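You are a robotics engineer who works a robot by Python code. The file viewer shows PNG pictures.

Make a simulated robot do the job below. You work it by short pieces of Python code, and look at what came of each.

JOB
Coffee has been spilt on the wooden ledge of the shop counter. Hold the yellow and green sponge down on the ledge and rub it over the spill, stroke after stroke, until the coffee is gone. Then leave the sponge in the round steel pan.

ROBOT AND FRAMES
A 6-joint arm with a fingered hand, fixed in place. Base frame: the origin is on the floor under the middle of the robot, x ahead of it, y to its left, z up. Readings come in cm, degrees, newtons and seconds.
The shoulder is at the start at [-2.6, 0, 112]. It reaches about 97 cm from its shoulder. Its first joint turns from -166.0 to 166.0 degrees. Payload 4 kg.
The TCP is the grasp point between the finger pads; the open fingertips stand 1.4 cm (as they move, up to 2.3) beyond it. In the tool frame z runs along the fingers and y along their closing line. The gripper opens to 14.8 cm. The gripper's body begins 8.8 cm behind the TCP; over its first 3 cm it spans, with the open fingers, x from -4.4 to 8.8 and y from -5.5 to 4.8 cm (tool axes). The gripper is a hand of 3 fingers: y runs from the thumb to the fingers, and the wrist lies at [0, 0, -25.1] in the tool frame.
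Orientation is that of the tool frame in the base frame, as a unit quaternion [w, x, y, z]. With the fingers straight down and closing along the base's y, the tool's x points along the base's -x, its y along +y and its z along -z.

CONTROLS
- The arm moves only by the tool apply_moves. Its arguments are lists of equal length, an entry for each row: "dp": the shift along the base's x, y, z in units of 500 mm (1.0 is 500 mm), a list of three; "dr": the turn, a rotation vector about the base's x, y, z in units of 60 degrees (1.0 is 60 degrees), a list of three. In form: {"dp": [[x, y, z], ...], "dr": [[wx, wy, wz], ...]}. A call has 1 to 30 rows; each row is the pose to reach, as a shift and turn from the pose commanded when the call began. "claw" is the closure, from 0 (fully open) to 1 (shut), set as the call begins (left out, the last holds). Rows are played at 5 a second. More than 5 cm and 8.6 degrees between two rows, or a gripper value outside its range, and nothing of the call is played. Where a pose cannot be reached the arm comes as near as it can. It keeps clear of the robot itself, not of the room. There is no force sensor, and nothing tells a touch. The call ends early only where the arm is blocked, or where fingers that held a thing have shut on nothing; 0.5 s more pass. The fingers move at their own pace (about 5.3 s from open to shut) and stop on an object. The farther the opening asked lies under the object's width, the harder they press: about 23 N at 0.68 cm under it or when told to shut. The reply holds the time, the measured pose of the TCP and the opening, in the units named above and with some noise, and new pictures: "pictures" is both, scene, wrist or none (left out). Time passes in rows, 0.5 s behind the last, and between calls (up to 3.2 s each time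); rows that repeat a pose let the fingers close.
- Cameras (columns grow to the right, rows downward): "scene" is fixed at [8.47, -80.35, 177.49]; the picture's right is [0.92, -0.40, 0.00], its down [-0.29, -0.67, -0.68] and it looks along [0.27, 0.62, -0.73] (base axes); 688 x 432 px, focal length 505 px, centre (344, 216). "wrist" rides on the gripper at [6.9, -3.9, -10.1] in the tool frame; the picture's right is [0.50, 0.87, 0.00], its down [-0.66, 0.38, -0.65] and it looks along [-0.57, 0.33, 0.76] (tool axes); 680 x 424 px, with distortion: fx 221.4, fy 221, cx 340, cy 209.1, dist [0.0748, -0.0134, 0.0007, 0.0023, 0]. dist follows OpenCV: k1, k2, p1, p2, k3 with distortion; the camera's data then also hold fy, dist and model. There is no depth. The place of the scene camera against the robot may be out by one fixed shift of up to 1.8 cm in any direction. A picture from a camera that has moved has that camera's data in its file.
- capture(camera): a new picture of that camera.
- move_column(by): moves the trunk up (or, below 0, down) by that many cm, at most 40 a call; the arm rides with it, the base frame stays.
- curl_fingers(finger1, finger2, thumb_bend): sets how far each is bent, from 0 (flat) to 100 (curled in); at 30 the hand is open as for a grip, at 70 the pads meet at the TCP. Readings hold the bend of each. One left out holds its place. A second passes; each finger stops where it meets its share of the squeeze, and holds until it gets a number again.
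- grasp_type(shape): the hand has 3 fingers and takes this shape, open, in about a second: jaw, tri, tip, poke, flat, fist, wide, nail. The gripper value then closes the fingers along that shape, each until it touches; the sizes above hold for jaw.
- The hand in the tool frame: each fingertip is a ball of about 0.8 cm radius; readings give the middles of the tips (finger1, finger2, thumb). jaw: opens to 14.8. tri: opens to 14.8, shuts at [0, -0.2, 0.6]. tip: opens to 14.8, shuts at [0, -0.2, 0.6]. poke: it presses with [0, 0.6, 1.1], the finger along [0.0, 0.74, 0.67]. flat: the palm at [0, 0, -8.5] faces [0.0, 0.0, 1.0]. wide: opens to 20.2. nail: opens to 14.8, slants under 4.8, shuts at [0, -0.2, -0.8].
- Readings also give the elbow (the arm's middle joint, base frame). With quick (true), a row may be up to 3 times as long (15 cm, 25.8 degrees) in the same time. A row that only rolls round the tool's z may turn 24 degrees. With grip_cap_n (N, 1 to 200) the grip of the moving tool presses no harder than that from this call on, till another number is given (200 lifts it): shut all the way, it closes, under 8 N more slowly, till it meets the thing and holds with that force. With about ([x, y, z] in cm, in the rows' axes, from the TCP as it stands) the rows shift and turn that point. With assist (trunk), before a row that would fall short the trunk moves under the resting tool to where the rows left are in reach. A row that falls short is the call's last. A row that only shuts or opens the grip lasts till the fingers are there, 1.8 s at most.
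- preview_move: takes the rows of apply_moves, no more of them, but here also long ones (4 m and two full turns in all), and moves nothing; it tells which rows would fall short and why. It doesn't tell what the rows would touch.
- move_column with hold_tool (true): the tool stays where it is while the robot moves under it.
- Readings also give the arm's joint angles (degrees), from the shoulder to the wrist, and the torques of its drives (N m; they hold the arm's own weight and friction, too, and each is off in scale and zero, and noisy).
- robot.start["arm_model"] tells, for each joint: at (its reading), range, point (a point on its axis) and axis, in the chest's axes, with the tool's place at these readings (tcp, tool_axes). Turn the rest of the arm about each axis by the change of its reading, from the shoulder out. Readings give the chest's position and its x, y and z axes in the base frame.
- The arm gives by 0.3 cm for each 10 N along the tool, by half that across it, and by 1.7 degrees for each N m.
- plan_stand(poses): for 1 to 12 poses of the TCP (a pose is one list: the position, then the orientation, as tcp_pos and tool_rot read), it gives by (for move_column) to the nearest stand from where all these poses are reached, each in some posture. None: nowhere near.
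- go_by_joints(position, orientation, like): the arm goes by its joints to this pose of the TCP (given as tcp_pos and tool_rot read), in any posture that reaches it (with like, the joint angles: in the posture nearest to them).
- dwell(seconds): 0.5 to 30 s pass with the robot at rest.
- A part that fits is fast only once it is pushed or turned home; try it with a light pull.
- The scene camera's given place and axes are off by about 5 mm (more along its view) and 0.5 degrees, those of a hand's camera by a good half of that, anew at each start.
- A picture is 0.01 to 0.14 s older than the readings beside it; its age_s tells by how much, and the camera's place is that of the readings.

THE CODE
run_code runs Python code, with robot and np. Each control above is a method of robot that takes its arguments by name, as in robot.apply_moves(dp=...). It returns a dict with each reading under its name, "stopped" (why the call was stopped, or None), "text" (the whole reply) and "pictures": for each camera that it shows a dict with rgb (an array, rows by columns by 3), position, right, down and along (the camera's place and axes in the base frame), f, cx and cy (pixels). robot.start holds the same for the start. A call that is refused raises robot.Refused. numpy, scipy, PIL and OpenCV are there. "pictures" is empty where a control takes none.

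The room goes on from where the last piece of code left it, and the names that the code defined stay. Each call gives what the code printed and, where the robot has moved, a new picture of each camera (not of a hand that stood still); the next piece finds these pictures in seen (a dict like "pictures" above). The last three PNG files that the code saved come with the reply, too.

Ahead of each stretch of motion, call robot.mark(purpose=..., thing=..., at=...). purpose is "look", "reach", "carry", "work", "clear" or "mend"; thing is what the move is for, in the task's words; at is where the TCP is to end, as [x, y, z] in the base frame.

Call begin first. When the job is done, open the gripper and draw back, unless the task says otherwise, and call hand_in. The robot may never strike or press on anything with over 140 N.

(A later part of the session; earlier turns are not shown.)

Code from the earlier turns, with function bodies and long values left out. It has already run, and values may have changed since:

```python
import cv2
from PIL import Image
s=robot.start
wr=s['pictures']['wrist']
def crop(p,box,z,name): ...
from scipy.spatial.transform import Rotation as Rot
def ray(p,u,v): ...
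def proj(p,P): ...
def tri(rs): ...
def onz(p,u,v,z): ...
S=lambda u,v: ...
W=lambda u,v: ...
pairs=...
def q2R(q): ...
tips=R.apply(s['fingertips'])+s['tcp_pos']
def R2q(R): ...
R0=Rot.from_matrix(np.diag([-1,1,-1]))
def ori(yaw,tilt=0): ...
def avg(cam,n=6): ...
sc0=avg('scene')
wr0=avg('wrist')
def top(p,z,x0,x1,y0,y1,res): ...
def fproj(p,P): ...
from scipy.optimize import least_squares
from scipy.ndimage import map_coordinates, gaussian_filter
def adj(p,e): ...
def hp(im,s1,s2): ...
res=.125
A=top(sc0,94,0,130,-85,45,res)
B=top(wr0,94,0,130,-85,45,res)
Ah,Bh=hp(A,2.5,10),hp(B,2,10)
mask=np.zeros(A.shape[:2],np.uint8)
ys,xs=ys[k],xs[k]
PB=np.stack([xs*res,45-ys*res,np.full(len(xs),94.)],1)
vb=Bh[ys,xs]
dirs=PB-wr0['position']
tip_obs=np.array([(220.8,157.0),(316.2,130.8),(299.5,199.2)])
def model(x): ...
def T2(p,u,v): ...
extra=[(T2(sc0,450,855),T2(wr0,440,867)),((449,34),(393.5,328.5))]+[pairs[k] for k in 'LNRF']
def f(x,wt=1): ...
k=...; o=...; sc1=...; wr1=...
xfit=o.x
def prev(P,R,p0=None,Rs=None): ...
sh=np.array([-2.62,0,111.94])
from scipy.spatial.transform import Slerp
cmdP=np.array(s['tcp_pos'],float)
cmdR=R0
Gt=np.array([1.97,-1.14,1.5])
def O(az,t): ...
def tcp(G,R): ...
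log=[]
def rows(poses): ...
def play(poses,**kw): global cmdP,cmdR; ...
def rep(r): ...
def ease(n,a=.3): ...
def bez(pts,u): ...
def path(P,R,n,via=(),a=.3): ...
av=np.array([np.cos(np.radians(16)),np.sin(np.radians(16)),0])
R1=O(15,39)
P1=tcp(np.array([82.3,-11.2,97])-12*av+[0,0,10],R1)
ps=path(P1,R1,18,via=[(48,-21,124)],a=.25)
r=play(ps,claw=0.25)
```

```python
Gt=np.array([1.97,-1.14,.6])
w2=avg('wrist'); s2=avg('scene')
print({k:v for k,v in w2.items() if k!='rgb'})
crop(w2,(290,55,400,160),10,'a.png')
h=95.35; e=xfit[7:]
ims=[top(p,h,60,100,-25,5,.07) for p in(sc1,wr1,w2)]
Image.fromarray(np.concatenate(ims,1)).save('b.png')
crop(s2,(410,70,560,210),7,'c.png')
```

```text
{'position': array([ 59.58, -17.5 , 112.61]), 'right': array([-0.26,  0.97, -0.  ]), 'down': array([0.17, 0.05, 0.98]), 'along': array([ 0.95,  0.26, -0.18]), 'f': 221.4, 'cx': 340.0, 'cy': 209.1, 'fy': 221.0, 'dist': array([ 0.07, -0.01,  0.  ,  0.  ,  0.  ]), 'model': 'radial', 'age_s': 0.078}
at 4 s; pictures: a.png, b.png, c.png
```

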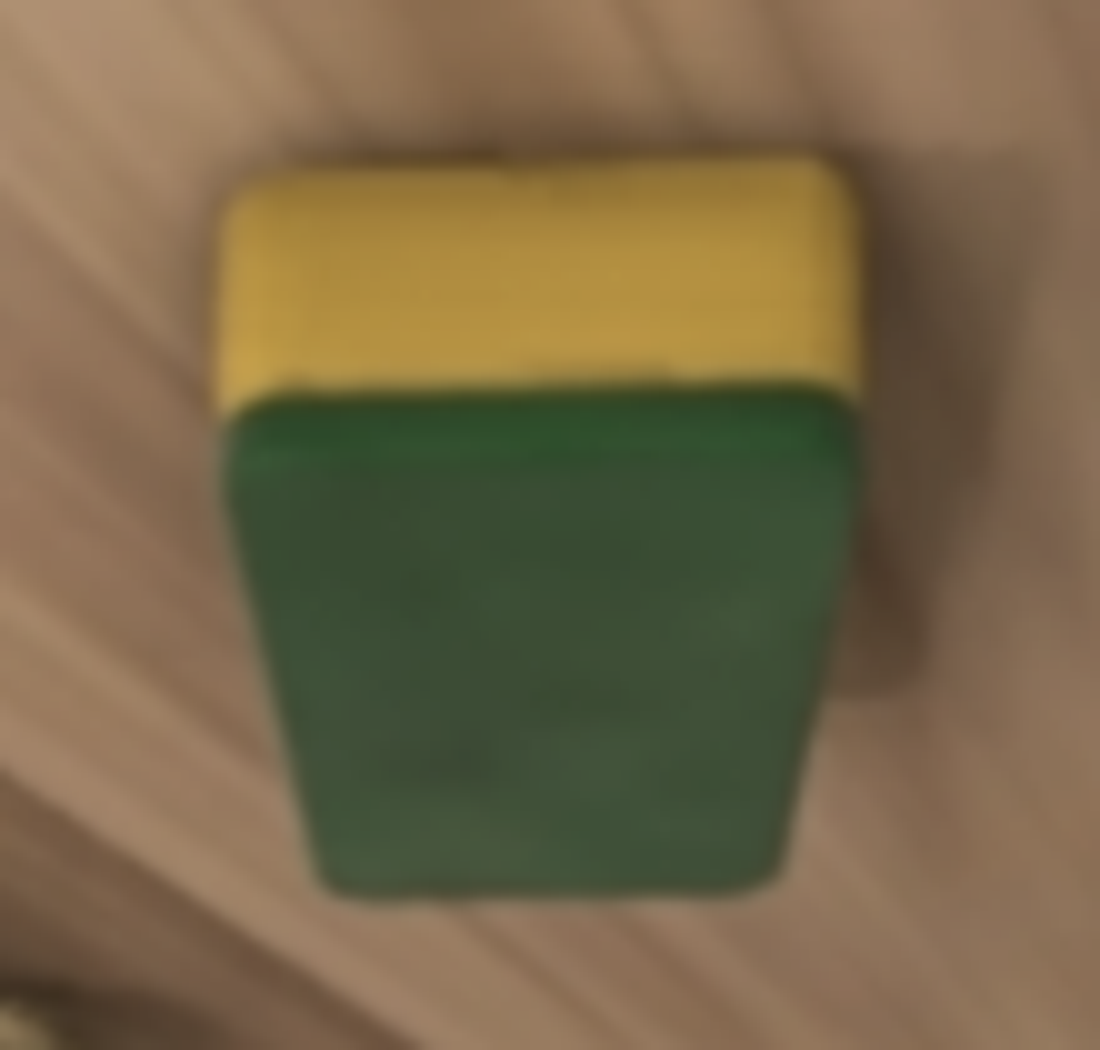

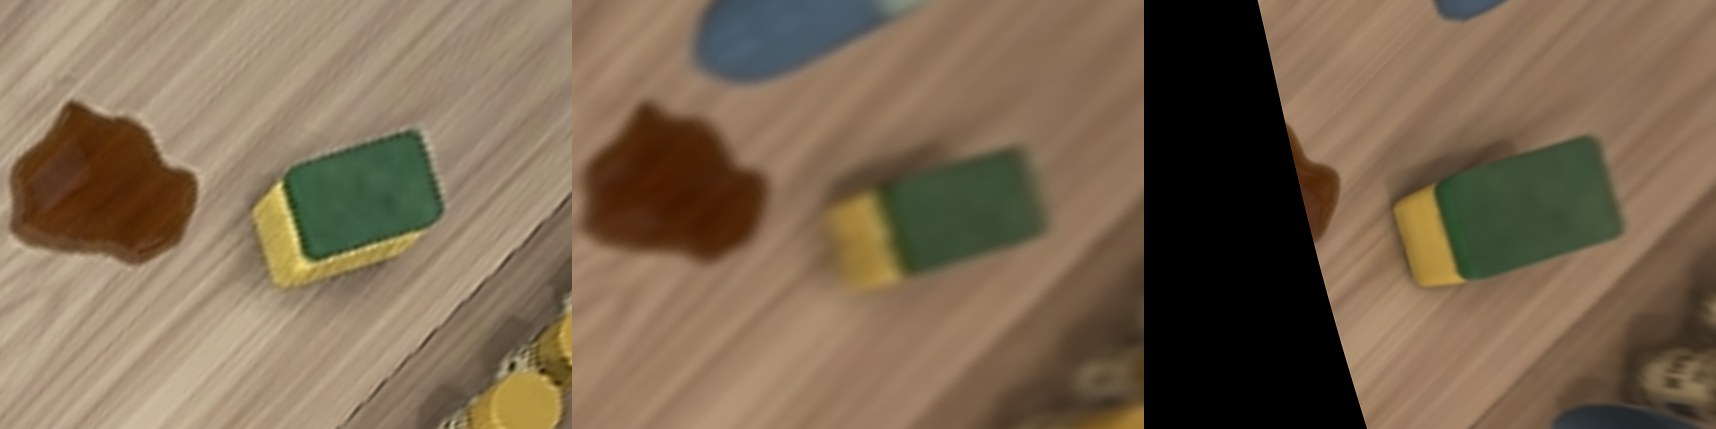

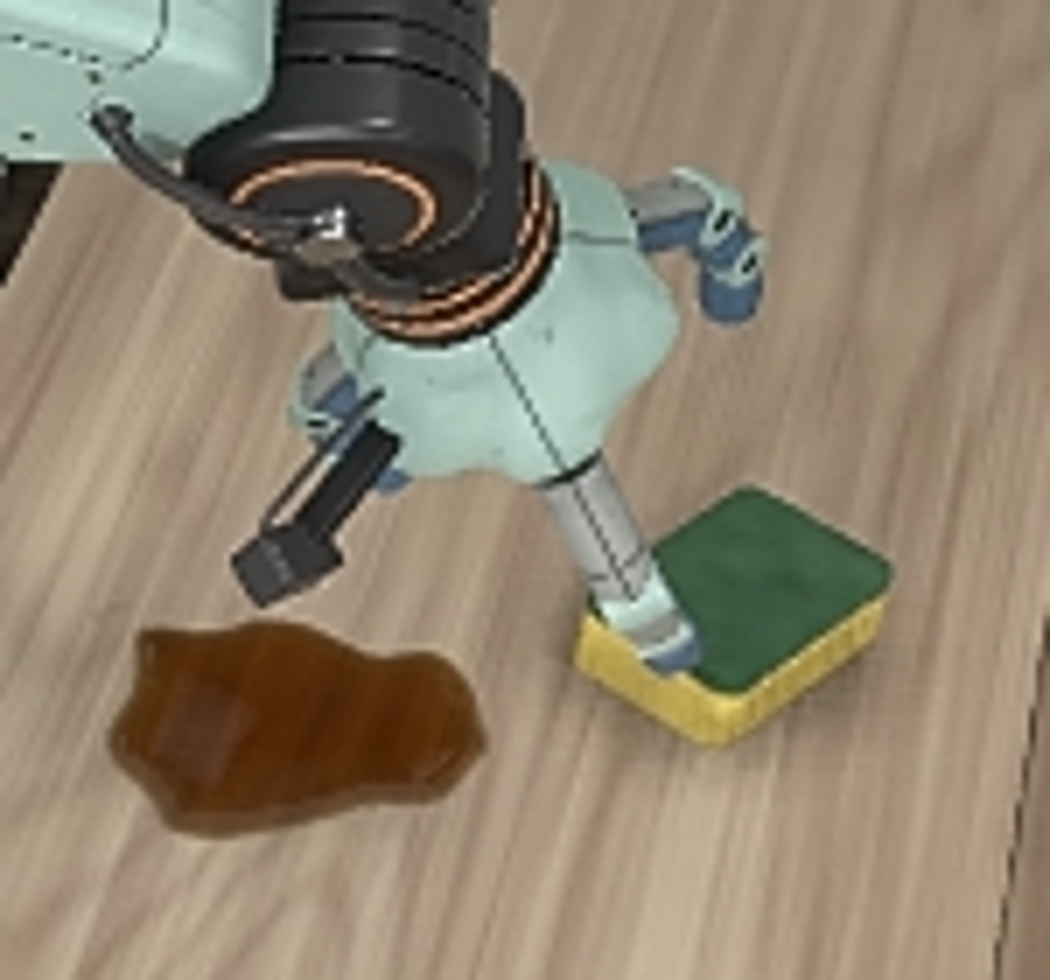

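```python
W2=lambda u,v:(290+u/10-.5,55+v/10-.5)
def boxpts(x):
    cx,cy,a,L,Wd,H=x; a=np.radians(a); u=np.array([np.cos(a),np.sin(a),0]); v=np.array([-u[1],u[0],0])
    return lambda i,j,k: np.array([cx,cy,h])+u*L/2*i+v*Wd/2*j+[0,0,H*k]
obs=[(w2,W2(330,168),(-1,-1,0),(-1,1,0)),(w2,W2(770,155),(-1,-1,0),(-1,1,0)),
(w2,W2(330,472),(-1,-1,1),(-1,1,1)),(w2,W2(770,460),(-1,-1,1),(-1,1,1)),
(w2,W2(400,900),(1,-1,1),(1,1,1)),(w2,W2(700,897),(1,-1,1),(1,1,1)),
(w2,W2(233,530),(-1,-1,1),(1,-1,1)),(w2,W2(308,850),(-1,-1,1),(1,-1,1)),
(w2,W2(855,520),(-1,1,1),(1,1,1)),(w2,W2(788,840),(-1,1,1),(1,1,1)),
(sc1,S(760,212),(-1,1,1),(1,1,1)),(sc1,S(940,192),(1,-1,1),(1,1,1)),(sc1,S(730,410),(-1,-1,0),(-1,1,0)),(sc1,S(915,392),(-1,-1,0),(1,-1,0))]
def fb(x):
    b=boxpts(x); r=[]
    for p,uv,i,j in obs:
        A_,B_=fproj(p,[b(*i),b(*j)]); d=(B_-A_)/np.linalg.norm(B_-A_); q=np.array(uv)-A_; r.append(d[0]*q[1]-d[1]*q[0])
    return r
ob=least_squares(fb,[82.7,-11.1,16,9.3,6.3,3]); print(ob.x,ob.fun)
# pan
C=lambda u,v:(250+u/6-.5,300+v/6-.5)
rim=[C(*p) for p in[(331,400),(350,310),(420,210),(520,155),(620,139),(740,170),(830,245),(880,350),(886,420),(860,515),(800,592),(700,647),(600,661),(500,640),(410,582),(350,495)]]
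bot=[C(*p) for p in[(396,480),(415,400),(480,325),(600,287),(720,312),(790,390),(822,480),(818,550),(400,540)]]
wrim=[(u/2-.5,v/2-.5) for u,v in[(290,5),(322,68),(380,128),(430,155),(470,160),(515,133),(535,70),(530,10)]]
def circ(P):
    A_=np.c_[2*P[:,:2],np.ones(len(P))]; c=np.linalg.lstsq(A_,(P[:,:2]**2).sum(1),rcond=None)[0]; return np.r_[c[:2],np.sqrt(c[2]+c[0]**2+c[1]**2)]
print('bottom',circ(np.array([onz(sc1,*p,h+.3) for p in bot])))
for dz in(4,5,6,7,8): print(dz,circ(np.array([onz(sc1,*p,h+dz) for p in rim])),circ(np.array([onz(wr1,*p,h+dz) for p in wrim])))
# finger joints in tool frame
def toolcam(p,P,R):
    q=dict(p); q['position']=R.inv().apply(p['position']-P)
    for k in('right','down','along'): q[k]=R.inv().apply(p[k])
    return q
tc=toolcam(wr,np.array(s['tcp_pos']),q2R(s['tool_rot'])); print(tc['position'])
def onx(u,v,x):
    o,d=ray(tc,u,v); return o+d*(x-o[0])/d[0]
for uv,w_ in[((140.5,180),1.15),((159,115),1.0),((119.5,180),1.15),((201.5,135),1.0)]: print(onx(*uv,w_))
print(onx(63,180,1.15),onx(167,185,1.15),onx(173,130,1.),onx(226,142,1.))
```

```text
[ 82.48 -10.88  16.53   8.97   6.22   3.16] [-0.12 -0.36  0.42  0.1  -0.58 -0.47 -0.25 -0.31 -0.18 -0.1   0.75  1.31
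  0.11  1.28]
bottom [ 23.98 -45.88   6.02]
4 [ 24.41 -44.91   7.62] [ 24.14 -46.61   7.87]
5 [ 24.2  -45.37   7.52] [ 23.91 -46.24   7.68]
6 [ 23.99 -45.82   7.42] [ 23.68 -45.87   7.49]
7 [ 23.78 -46.28   7.32] [ 23.45 -45.5    7.3 ]
8 [ 23.57 -46.73   7.22] [ 23.22 -45.13   7.12]
[  6.84  -3.94 -10.09]
[ 1.15 -6.82 -4.89]
[ 1.   -8.17 -1.47]
[ 1.15 -7.12 -5.12]
[ 1.   -6.78 -1.5 ]
[ 1.15 -7.8  -5.65] [ 1.15 -6.3  -4.73] [ 1.   -7.49 -1.97] [ 1.   -5.99 -1.21]
at 4 s; pictures: none, as the robot has not moved
```

```python
Rg=O(16,46); Gg=np.array([82.3,-10.95,97.1]); Pg=tcp(Gg,Rg)
ps=path(Pg,Rg,9,via=[Pg-3*av+[0,0,5]],a=.4)
print(np.linalg.norm(Pg+Rg.apply([0,0,-25.1])-sh),robot.preview_move(**rows(ps))['text'])
robot.mark(purpose='reach',thing='yellow and green sponge',at=Pg.round(1).tolist())
r=play(ps)
w3=avg('wrist',4)
b=boxpts(ob.x)
def draw(p,segs,z=2,name='a.png',box=None):
    box=box or (0,0,p['rgb'].shape[1],p['rgb'].shape[0])
    im=np.array(Image.fromarray(p['rgb']).crop(box).resize(((box[2]-box[0])*z,(box[3]-box[1])*z),Image.BICUBIC))
    for A_,B_ in segs:
        uv=(fproj(p,np.linspace(A_,B_,12))+.5-box[:2])*z; cv2.polylines(im,[uv.round().astype(np.int32)],False,(255,0,0),1)
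    Image.fromarray(im).save(name)
def edges(b): return [(b(i,-1,k),b(i,1,k)) for i in(-1,1) for k in(0,1)]+[(b(-1,j,k),b(1,j,k)) for j in(-1,1) for k in(0,1)]+[(b(i,j,0),b(i,j,1)) for i in(-1,1) for j in(-1,1)]
draw(w3,edges(b),4,box=(180,40,500,240))
```

```text
70.57311475836514 every row is in reach
fingertips at the last pose, as now bent (base frame): [[80.2, -5.8, 96.5], [88.1, -9.2, 103.3], [83.3, -16.3, 96.5]]
t 6.2 stopped None tcp [83.5, -10.62, 99.14] err [ 0.1   0.01 -0.01] rot err [-0.08  0.09  0.01]
  q [12.9, 60.7, 0.0, 37.0, 36.5, 37.9, -110.0] tau [1.15, -37.76, -0.46, -5.77, 0.39, -0.63, 0.08] chest [-5.57, -0.0, 112.35]
  w 10.99 bend [40.0, 40.0, 40.0] tips [[5.56, 3.23, 0.59], [-5.54, 3.15, 0.62], [0.05, -6.28, 0.55]]
at 6 s; pictures: scene, wrist, a.png
```

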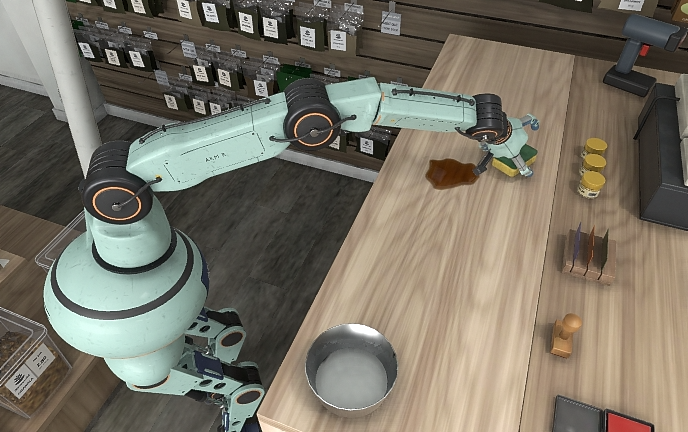

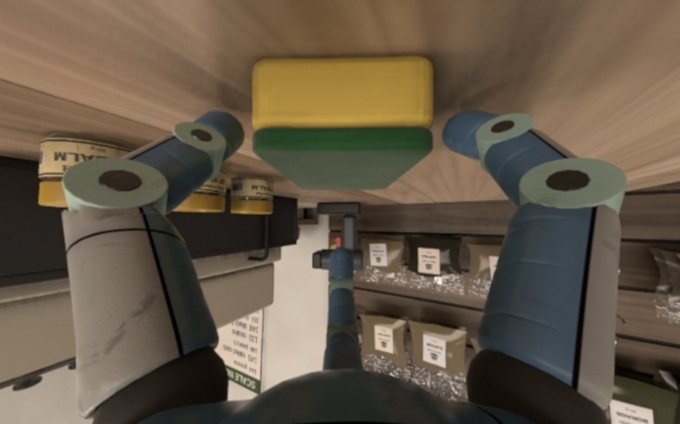

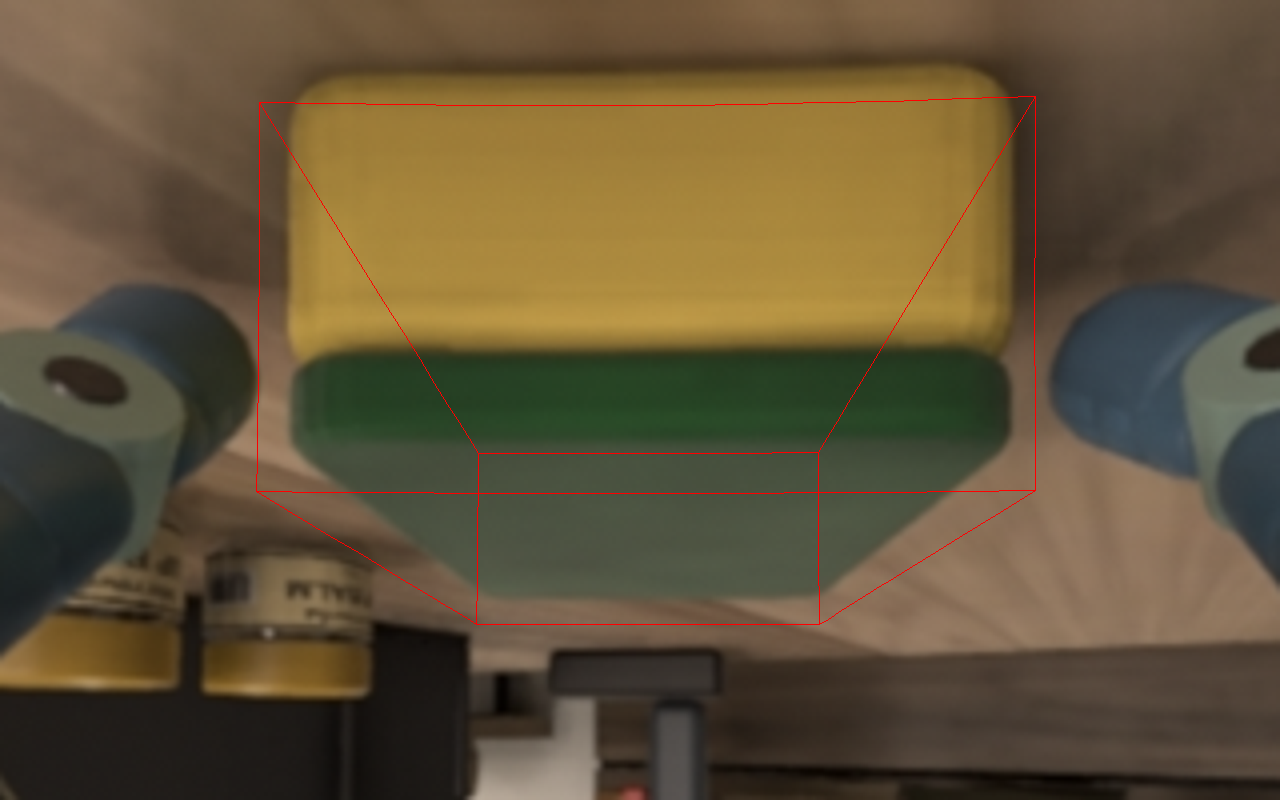

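```python
robot.mark(purpose='reach',thing='yellow and green sponge',at=Pg.round(1).tolist())
r=robot.curl_fingers(finger1=56,thumb_bend=56); rep(r); print(r['text'])
```

```text
t 7.2 stopped None tcp [83.63, -10.72, 99.26] err [ 0.23 -0.09  0.11] rot err [-0.08  0.09  0.01]
  q [12.9, 61.0, 0.0, 36.5, 36.3, 38.0, -109.8] tau [1.22, -37.95, -0.6, -5.3, 0.38, -0.69, 0.02] chest [-5.59, -0.0, 112.35]
  w 5.13 bend [53.0, 40.0, 55.0] tips [[3.26, 2.09, 0.7], [-5.54, 3.15, 0.62], [-0.02, -3.7, 0.59]]
time: 7.2
tcp_pos: [83.63, -10.72, 99.26]
tool_rot: [0.359, 0.112, 0.914, 0.152]
width: 5.13
shape: fingers
bend: [53.0, 40.0, 55.0]
fingertips: [[3.26, 2.09, 0.7], [-5.54, 3.15, 0.62], [-0.02, -3.7, 0.59]]
joint angles: [12.9, 61.0, 0.0, 36.5, 36.3, 38.0, -109.8]
joint torques: [1.22, -37.95, -0.6, -5.3, 0.38, -0.69, 0.02]
elbow: [32.85, -7.49, 122.18]
trunk travel left (down, up): [-27.0, 4.7]
chest position: [-5.59, -0.0, 112.35]
chest axes: [[0.9905, 0.0, -0.1375], [0.0, 1.0, 0.0], [0.1375, 0.0, 0.9905]]
at 7 s; pictures: scene, wrist
```

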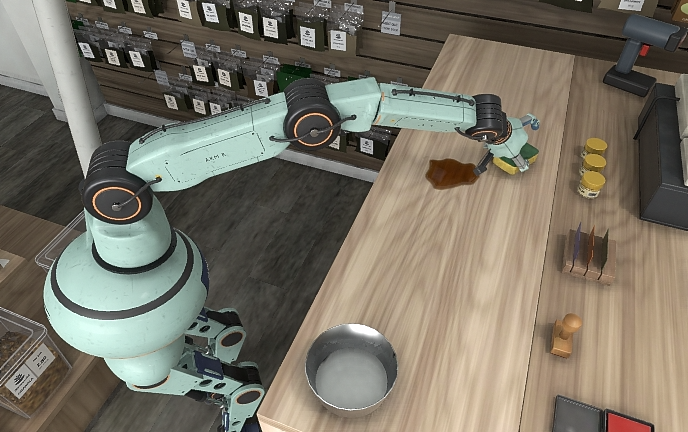

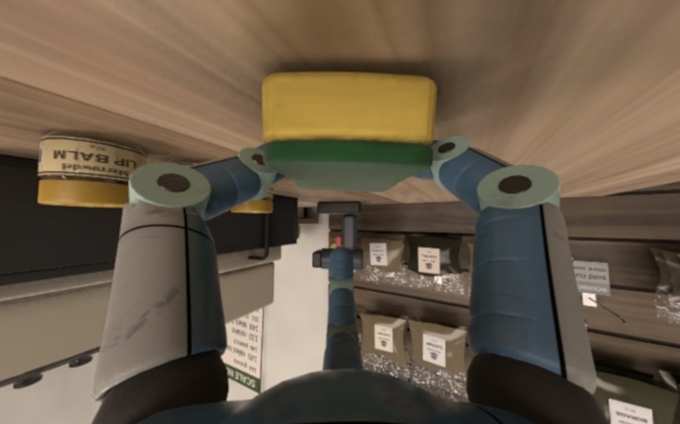

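```python
w4=avg('wrist',4); s4=avg('scene',4)
crop(w4,(200,40,500,240),4,'a.png'); crop(s4,(460,105,560,190),10,'b.png')
print(w4['position'],w3['position'])
h=95.0
for nm,p,pts in (('w3',w3,[(342,57.5),(342,150),(342,189)]),('w4',w4,[(348,72),(348,163),(348,191)]),('w2',w2,[W2(550,162),W2(550,466),W2(550,898)])):
    print(nm,[ray(p,*q)[1][2]/np.linalg.norm(ray(p,*q)[1][:2]) for q in pts])
for a_,b_ in zip([(342,57.5),(342,150),(342,189)],[W2(550,162),W2(550,466),W2(550,898)]): print(tri([ray(w3,*a_),ray(w2,*b_)]))
tp=q2R(r['tool_rot']).apply(r['fingertips'])+r['tcp_pos']; print(tp,fproj(w4,tp))
```

```text
[ 71.29 -14.01 100.51] [ 71.37 -14.11 100.42]
w3 [np.float64(-0.7528390161719257), np.float64(-0.32870289592497665), np.float64(-0.1491969117662287)]
w4 [np.float64(-0.6850990360786429), np.float64(-0.26750019071819653), np.float64(-0.13895555828894748)]
w2 [np.float64(-0.8935298553572771), np.float64(-0.7278578622476493), np.float64(-0.5009822820177054)]
(array([ 79.74, -11.62,  93.84]), [np.float64(0.03), np.float64(0.03)])
(array([ 79.2 , -11.77,  97.73]), [np.float64(0.02), np.float64(0.02)])
(array([87.84, -9.23, 97.86]), [np.float64(0.0), np.float64(0.0)])
[[ 81.98  -7.62  97.49]
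 [ 88.33  -9.41 103.4 ]
 [ 83.7  -14.05  97.54]] [[399.36 166.6 ]
 [336.75 258.45]
 [276.89 166.49]]
at 7 s; pictures: a.png, b.png
```

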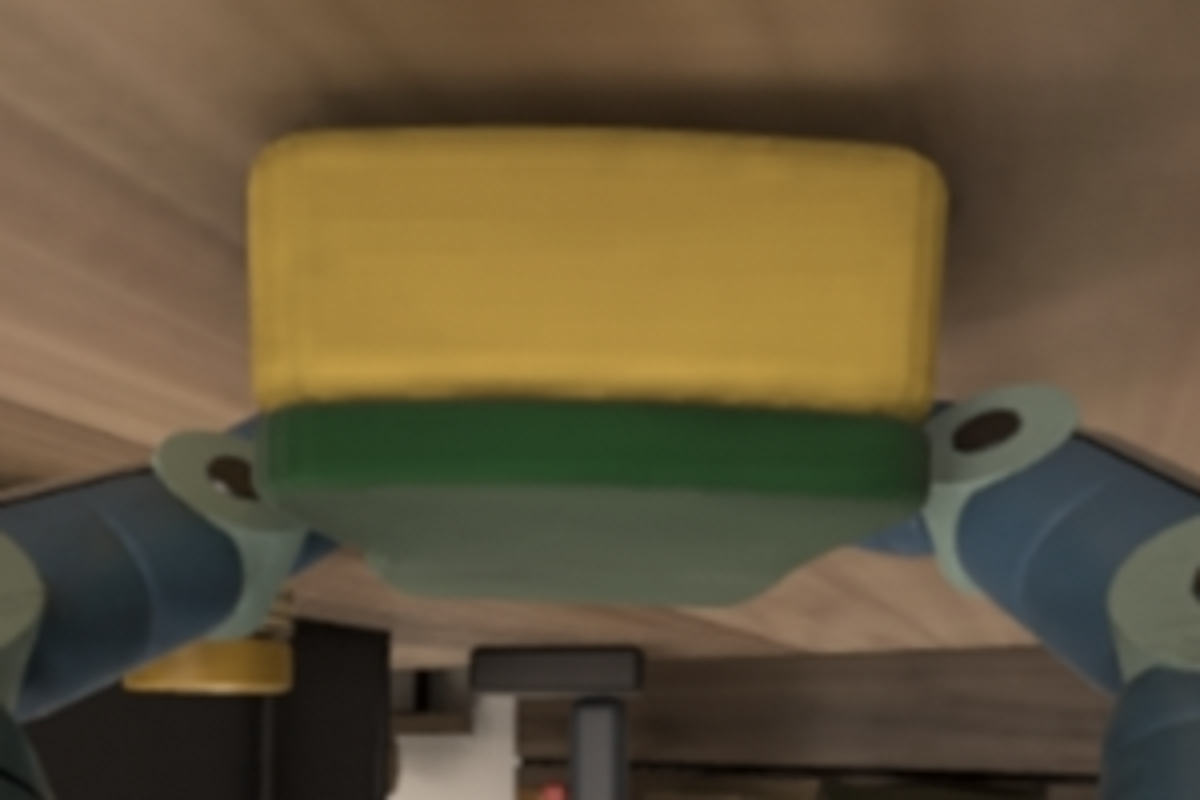

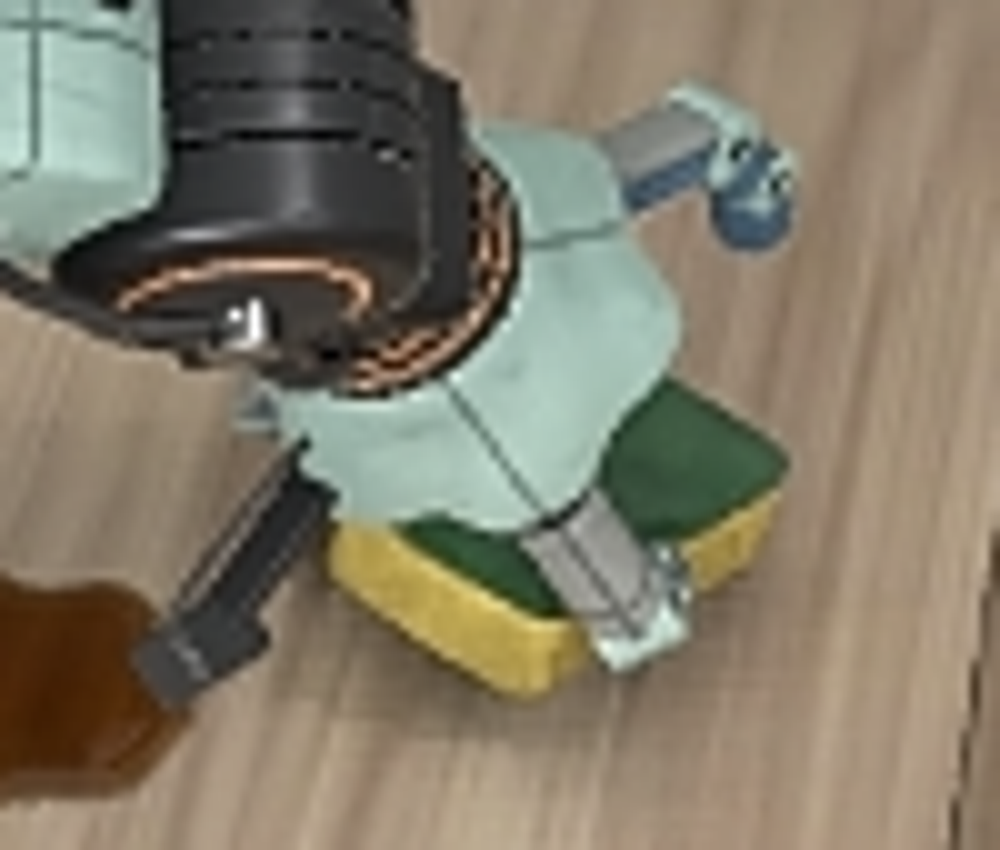

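```python
Gt=(np.array(r['fingertips'][0])+r['fingertips'][2])/2
vv=np.array([-av[1],av[0],0])
hsv=cv2.cvtColor(sc0['rgb'],cv2.COLOR_RGB2HSV); m=(hsv[...,1]>120); m[:150]=0; m[195:]=0; m[:,:415]=0; m[:,485:]=0
ys,xs=np.nonzero(m); SP=np.array([onz(sc1,u,v,95.0) for u,v in zip(xs,ys)])
print('spill',SP.mean(0),'a',(SP@av).min(),(SP@av).max(),'v',(SP@vv).min(),(SP@vv).max())
for v0 in np.arange(-34,-18,2):
    k=(SP@vv>=v0)&(SP@vv<v0+2)
    if k.any(): print(v0,(SP[k]@av).min().round(1),(SP[k]@av).max().round(1))
G=cmdP+cmdR.apply(Gt); print(G,G@av,G@vv)
E1,E2=onz(sc1,449,34,95),onz(sc1,257,414,95); print(E1,E2)
en=np.cross(E1-E2,[0,0,1]); en/=np.linalg.norm(en); print('spill to edge',((SP-E2)@en).min())
```

```text
spill [67.21 -8.03 95.  ] a 55.845547446643074 69.00533011174983 v -31.76103468002619 -19.725600376353903
-32 60.6 67.5
-30 56.7 68.8
-28 55.8 69.0
-26 56.5 67.1
-24 56.8 66.8
-22 59.1 65.4
-20 61.8 62.3
[ 82.61 -10.74  97.41] 76.45289122611376 -33.095651443995834
[103.01  50.6   95.  ] [  7.78 -44.76  95.  ]
spill to edge 10.2505286766154
at 7 s; pictures: none, as the robot has not moved
```

```python
def Gw(a,v,z): return av*a+vv*v+[0,0,z]
def Pw(a,v,z,R=None): return tcp(Gw(a,v,z),Rg if R is None else R)
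zp=96.7
us=ease(14,.3); ps=[]
for u in us:
    a_=76.45+(55.5-76.45)*u; k=min(1,(76.45-a_)/5); k=k*(2-k); kz=min(1,(76.45-a_)/2.0)
    ps.append((Pw(a_,-33.1+2.9*k,97.41+(zp-97.41)*kz),Rg))
robot.mark(purpose='work',thing='rub the sponge over the coffee spill',at=ps[-1][0].round(1).tolist())
r=play(ps)
def look(box=(390,110,560,230)):
    w=avg('wrist',3); s_=avg('scene',3); crop(w,(190,20,510,240),3,'a.png'); crop(s_,box,6,'b.png'); return w,s_
w5,s5=look()
```

```text
t 10.4 stopped None tcp [62.63, -13.7, 98.61] err [ 0.17 -0.08  0.16] rot err [-0.02  0.21 -0.08]
  q [21.6, 29.8, 0.0, 101.3, 87.3, 28.0, -172.8] tau [1.44, -25.33, -0.6, -4.04, 0.16, 0.03, 0.09] chest [-5.58, 0.01, 112.35]
  w 5.06 bend [54.0, 40.0, 55.0] tips [[3.19, 2.11, 0.61], [-5.54, 3.15, 0.62], [0.07, -3.65, 0.55]]
at 10 s; pictures: scene, wrist, a.png, b.png
```

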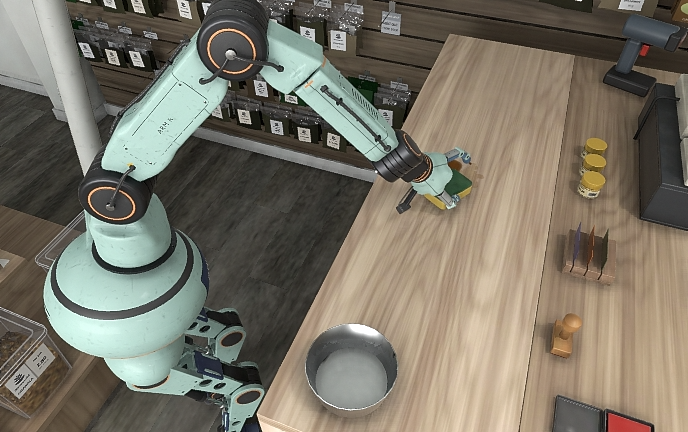

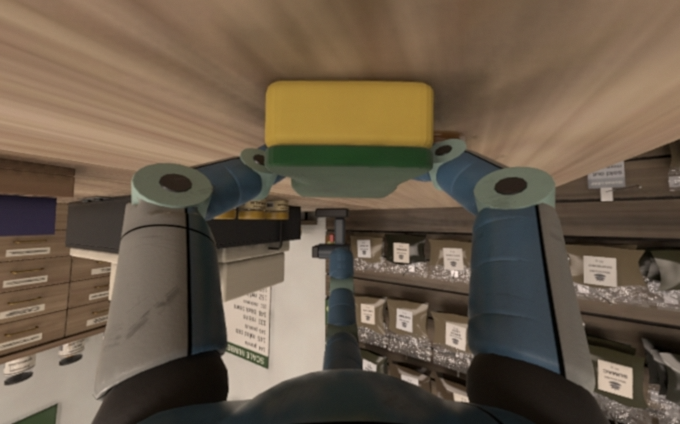

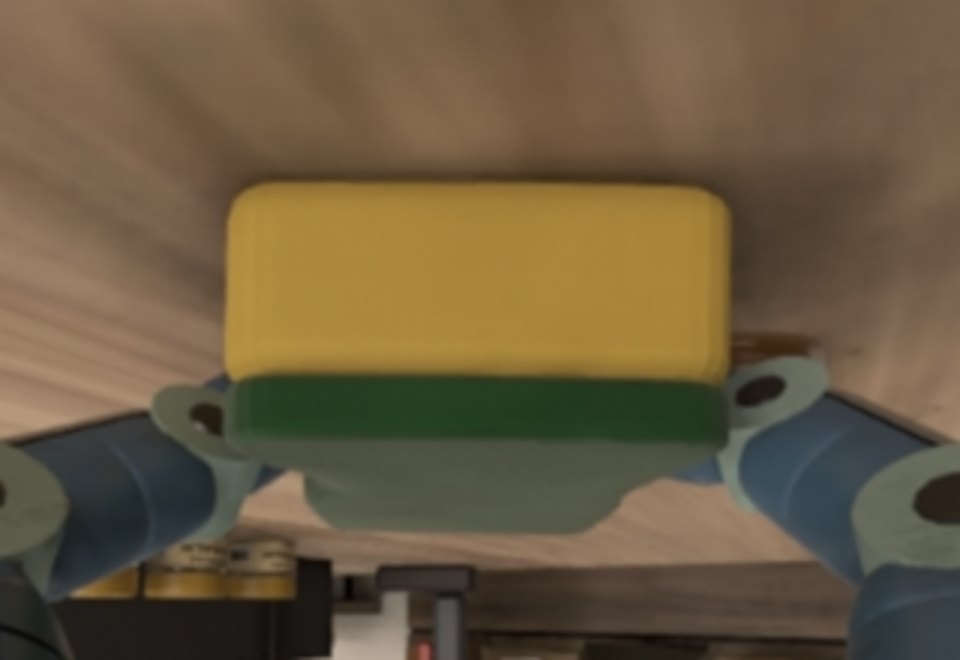

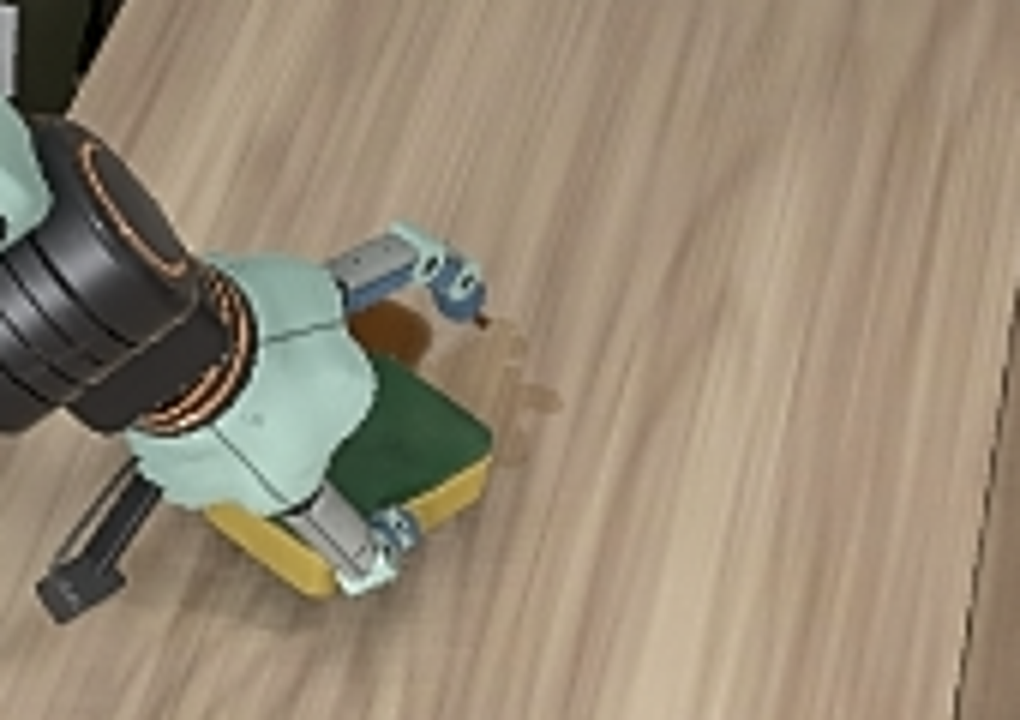

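```python
am=s['arm_model']; CH=np.array(s['chest axes']).T; cp=np.array(s['chest position'])
def fk(q,jac=False):
    R=np.eye(3);t=np.zeros(3);J=[]
    for i in range(7):
        ax=np.array(am['axis'][i]);pt=np.array(am['point'][i])
        J.append((CH@(R@ax),CH@(R@pt+t)+cp))
        if i==2: continue
        Ri=Rot.from_rotvec(ax/np.linalg.norm(ax)*np.radians(q[i]-am['at'][i])).as_matrix()
        t=R@(pt-Ri@pt)+t; R=R@Ri
    P=CH@(R@np.array(am['tcp'])+t)+cp; Rt=Rot.from_matrix(CH@R@np.array(am['tool_axes']).T)
    return (P,Rt,J) if jac else (P,Rt)
def ik(P,R,q0):
    def f(q):
        p,r_=fk(q); return np.r_[p-P,(r_*R.inv()).as_rotvec()*30,(q-q0)*1e-4]
    return least_squares(f,np.array(q0,float)).x
q=np.array(r['joint angles']); print(fk(q)[0])
for az,t in[(16,46),(16,36),(8,36),(0,36),(0,30),(-10,30)]:
    print(az,t,[ik(Pw(a_,v_,zp,O(az,t)),O(az,t),q)[4:].round() for a_,v_ in[(55,-30),(55,-21),(70,-30),(70,-21)]])
for az,t in[(-60,20),(-45,20),(-30,20),(-60,30)]:
    print('pan',az,t,ik(tcp([23.9,-45.85,97.5],O(az,t)),O(az,t),np.array([55,10,0,110,0,30,-60.])).round())
```

```text
[ 62.58 -13.61  98.62]
16 46 [array([  90.,   28., -176.]), array([ 108.,   23., -189.]), array([  58.,   26., -135.]), array([  66.,   17., -140.])]
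16 36 [array([  56.,   27., -142.]), array([  63.,   19., -143.]), array([  30.,   37., -107.]), array([  28.,   28., -101.])]
8 36 [array([  55.,   21., -133.]), array([  59.,   12., -132.]), array([ 23.,  32., -94.]), array([ 17.,  24., -84.])]
0 36 [array([  48.,   15., -119.]), array([  41.,    7., -106.]), array([ 13.,  28., -78.]), array([ 182.,  -22., -242.])]
0 30 [array([ 26.,  22., -96.]), array([ 14.,  16., -78.]), array([  8.,  40., -73.]), array([  1.,  33., -62.])]
-10 30 [array([  9.,  19., -70.]), array([ 170.,  -15., -224.]), array([ -1.,  39., -56.]), array([-10.,  34., -43.])]
pan -60 20 [ 62.  21.  -0. 111.  17.  25. -75.]
pan -45 20 [  64.   21.    0.  111.   29.   28. -101.]
pan -30 20 [  66.   23.   -0.  109.   35.   33. -123.]
pan -60 30 [ 62.  18.  -0. 120.  40.  11. -97.]
at 10 s; pictures: none, as the robot has not moved
```

```python
st=dict(a=55.5,v=-30.2,z=96.7,az=16,t=46)
def strokes(L,n=7):
    global st
    ps=[]; c=dict(st)
    for tg in L:
        e={**c,**tg}; m=e.pop('n',n)
        for i in range(1,m+1):
            u=i/m; ua=(1-np.cos(np.pi*u))/2; uv=min(1,u*2.4); uv=uv*(2-uv)
            g=lambda k,w:c[k]+(e[k]-c[k])*w
            R=O(g('az',u),g('t',u)); ps.append((Pw(g('a',ua),g('v',uv),g('z',uv),R),R))
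        c=e
    return ps,c
def chk(ps):
    q=np.array(log[-1][2]['joint angles']); Q=[]
    for P,R in ps: q=ik(P,R,q); Q.append(q)
    Q=np.array(Q); print('qmin',Q.min(0),'qmax',Q.max(0),'step',np.abs(np.diff(Q,axis=0)).max(0))
    t=robot.preview_move(**rows(ps))['text']; print(t); return t.startswith('every row')
ps,c=strokes([dict(a=70,v=-27.6,z=96.6,az=14,t=41,n=8),dict(a=56,v=-25,z=96.55,az=12,t=35,n=8)])
if chk(ps):
    robot.mark(purpose='work',thing='rub the sponge over the coffee spill',at=ps[-1][0].round(1).tolist())
    r=play(ps); st=c; w6,s6=look()
```

```text
qmin [   8.98   27.27    0.     68.92   39.87   19.6  -173.31] qmax [  19.92   44.49    0.    102.18   88.77   26.46 -114.24] step [ 2.01  3.18  0.    6.83 10.17  1.85 11.82]
every row is in reach
fingertips at the last pose, as now bent (base frame): [[60.2, -5.3, 96.6], [67.3, -7.3, 101.3], [61.4, -11.7, 96.6]]
t 14.0 stopped None tcp [61.9, -8.43, 98.11] err [ 0.07  0.05 -0.  ] rot err [-0.1   0.04 -0.36]
  q [13.1, 27.3, 0.0, 100.2, 53.1, 19.4, -131.2] tau [1.96, -24.81, -0.31, -3.27, 0.0, 0.06, 0.06] chest [-5.59, 0.01, 112.35]
  w 4.99 bend [54.0, 40.0, 56.0] tips [[3.08, 2.1, 0.63], [-5.54, 3.15, 0.62], [0.07, -3.65, 0.55]]
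at 14 s; pictures: scene, wrist, a.png, b.png
```

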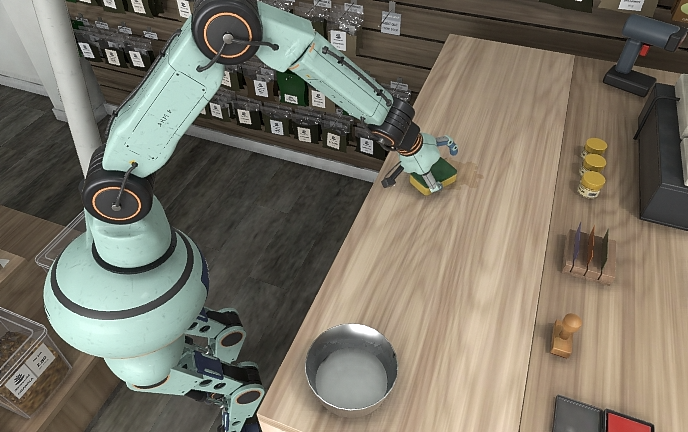

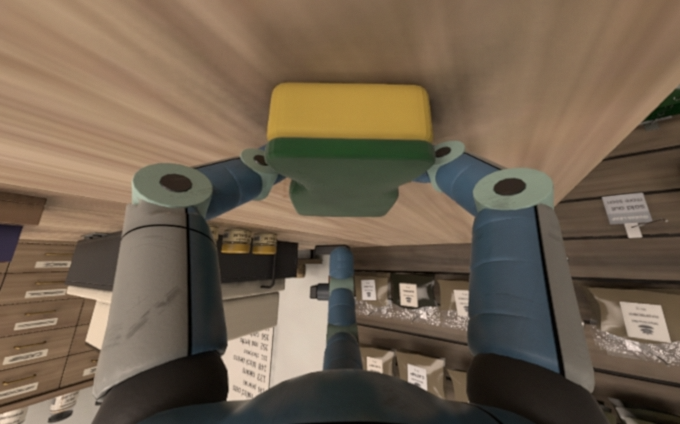

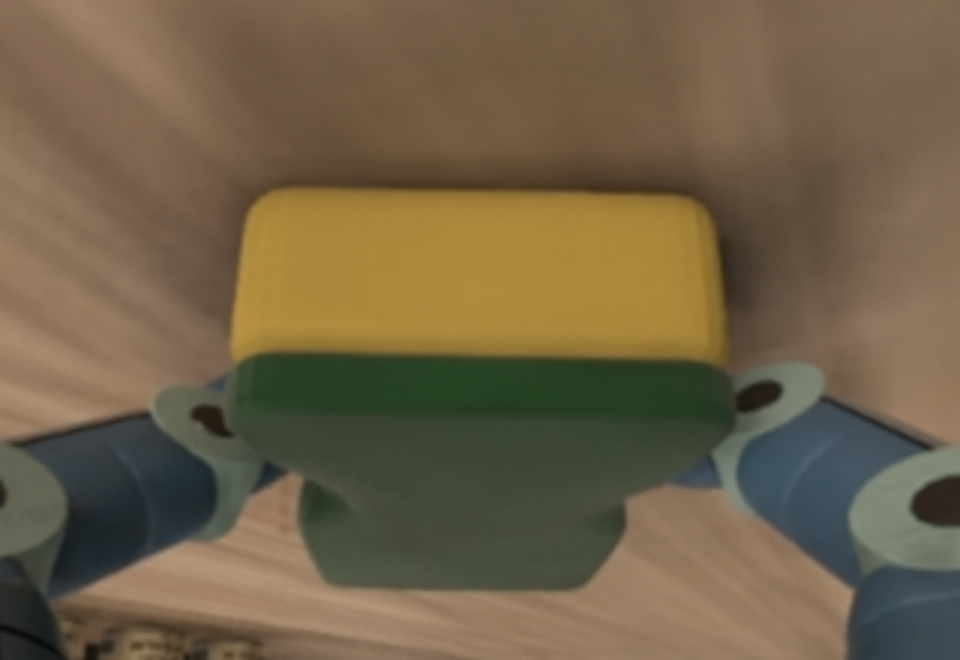

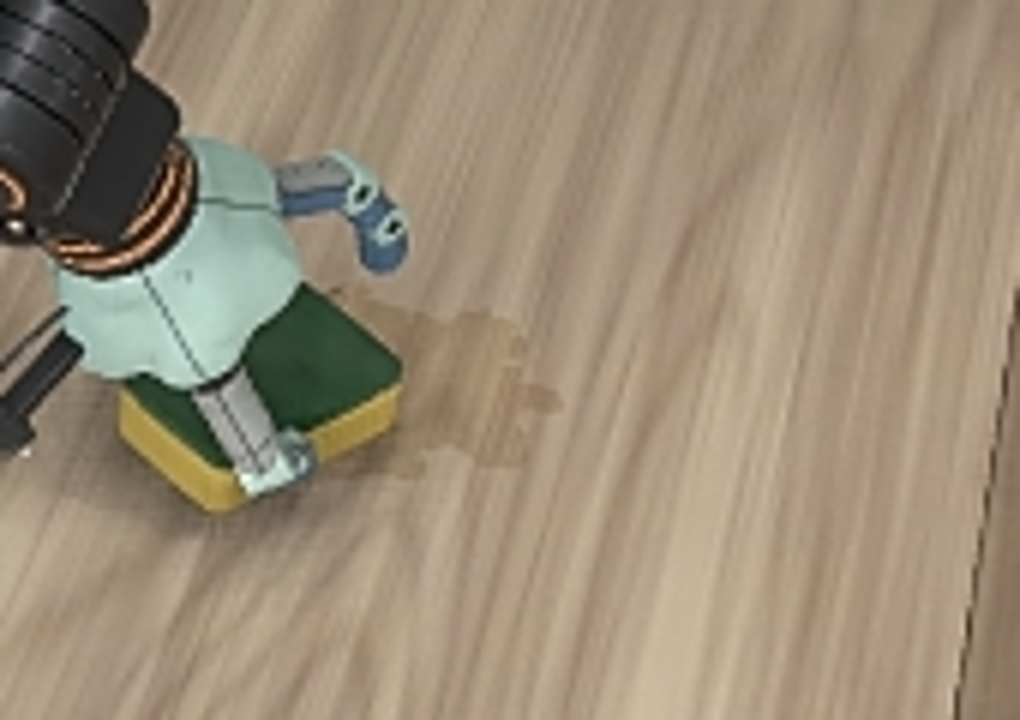

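```python
def feats(q):
    P,R,J=fk(q,True); el=J[3][1]; wr_=J[5][1]; hd=P+R.apply([0,0,-14])
    g=np.array([0,0,1.]); F=np.zeros((7,3))
    for i in(1,3,4,5,6):
        ax,pt=J[i]
        for k,c in enumerate((el,wr_,hd)):
            if (k==0 and i>1) or (k==1 and i>3): continue
            F[i,k]=ax@np.cross((c-pt)/100,g)
    G=P+R.apply(Gt)-[0,0,1.6]; Jf=np.array([np.cross(ax,(G-pt)/100) for ax,pt in J])
    return F,Jf
free=[s,log[0][2],log[1][2]]
A_=np.concatenate([feats(x['joint angles'])[0][[1,3,4,5]] for x in free]); b_=np.concatenate([np.array(x['joint torques'])[[1,3,4,5]] for x in free]); wt=np.tile([1,1.5,8,8],3)
mg=np.linalg.lstsq(A_*wt[:,None],b_*wt,rcond=None)[0]; print(mg,(A_@mg-b_))
def force(x):
    F,Jf=feats(x['joint angles']); d=np.array(x['joint torques'])-F@mg; w=np.array([.7,.7,0,1.3,7,7,7])
    return np.linalg.lstsq(-Jf*w[:,None],d*w,rcond=None)[0],d,-Jf[:,2]
for l in log: print(*force(l[2]))
def film(p,name='a.png',z=4):
    p=dict(sc1,rgb=p['rgb']); 
    def ch(p):
        t=top(p,95,52,84,-22,6,.125).astype(float); return np.log(t[...,0]+1)-np.log(t[...,2]+1),t
    c,t=ch(p); c0,t0=ch(sc1); bg=np.median(c0[c0<.5])
    d=np.clip((gaussian_filter(c,1)-bg+.1)/.45,0,1); cm=cv2.applyColorMap((d*255).astype(np.uint8),cv2.COLORMAP_VIRIDIS)[...,::-1]
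    im=np.concatenate([t.astype(np.uint8),cm],1); Image.fromarray(im).resize((im.shape[1]*3,im.shape[0]*3),Image.BICUBIC).save(name)
    return c-bg
f5=film(s5,'a.png'); f6=film(s6,'b.png')
def at(f,x,y): i=int((6-y)/.125); j=int((x-52)/.125); return f[i-5:i+6,j-5:j+6].mean().round(3)
print([(at(f5,*p),at(f6,*p)) for p in[(72,-9),(70.5,-11),(72,-10),(78,-5)]])
```

```text
[73.2   3.6  12.35] [ 3.99 -0.37 -0.01  0.12  0.85 -0.83 -0.01  0.13 -0.84 -0.56  0.07 -0.  ]
[-0.25  0.42  0.11] [ 1.27 -0.85 -0.41  0.83  0.01 -0.13 -0.07] [-0.02  0.74  0.    0.46 -0.08  0.09 -0.  ]
[-0.21  0.32  0.9 ] [ 1.15  0.84 -0.46  0.56 -0.07  0.    0.08] [-0.01  0.86  0.    0.49 -0.08  0.11 -0.  ]
[0.64 0.74 2.5 ] [ 1.44  2.38 -0.6   0.84 -0.26 -0.35  0.09] [-0.02  0.65  0.    0.39 -0.07 -0.07 -0.  ]
[2.73 0.57 1.88] [ 1.96  2.13 -0.31  1.76 -0.25  0.32  0.06] [-0.01  0.64  0.    0.39 -0.04  0.04 -0.  ]
[(np.float64(0.108), np.float64(0.093)), (np.float64(0.071), np.float64(0.089)), (np.float64(0.113), np.float64(0.102)), (np.float64(0.022), np.float64(0.025))]
at 14 s; pictures: a.png, b.png
```

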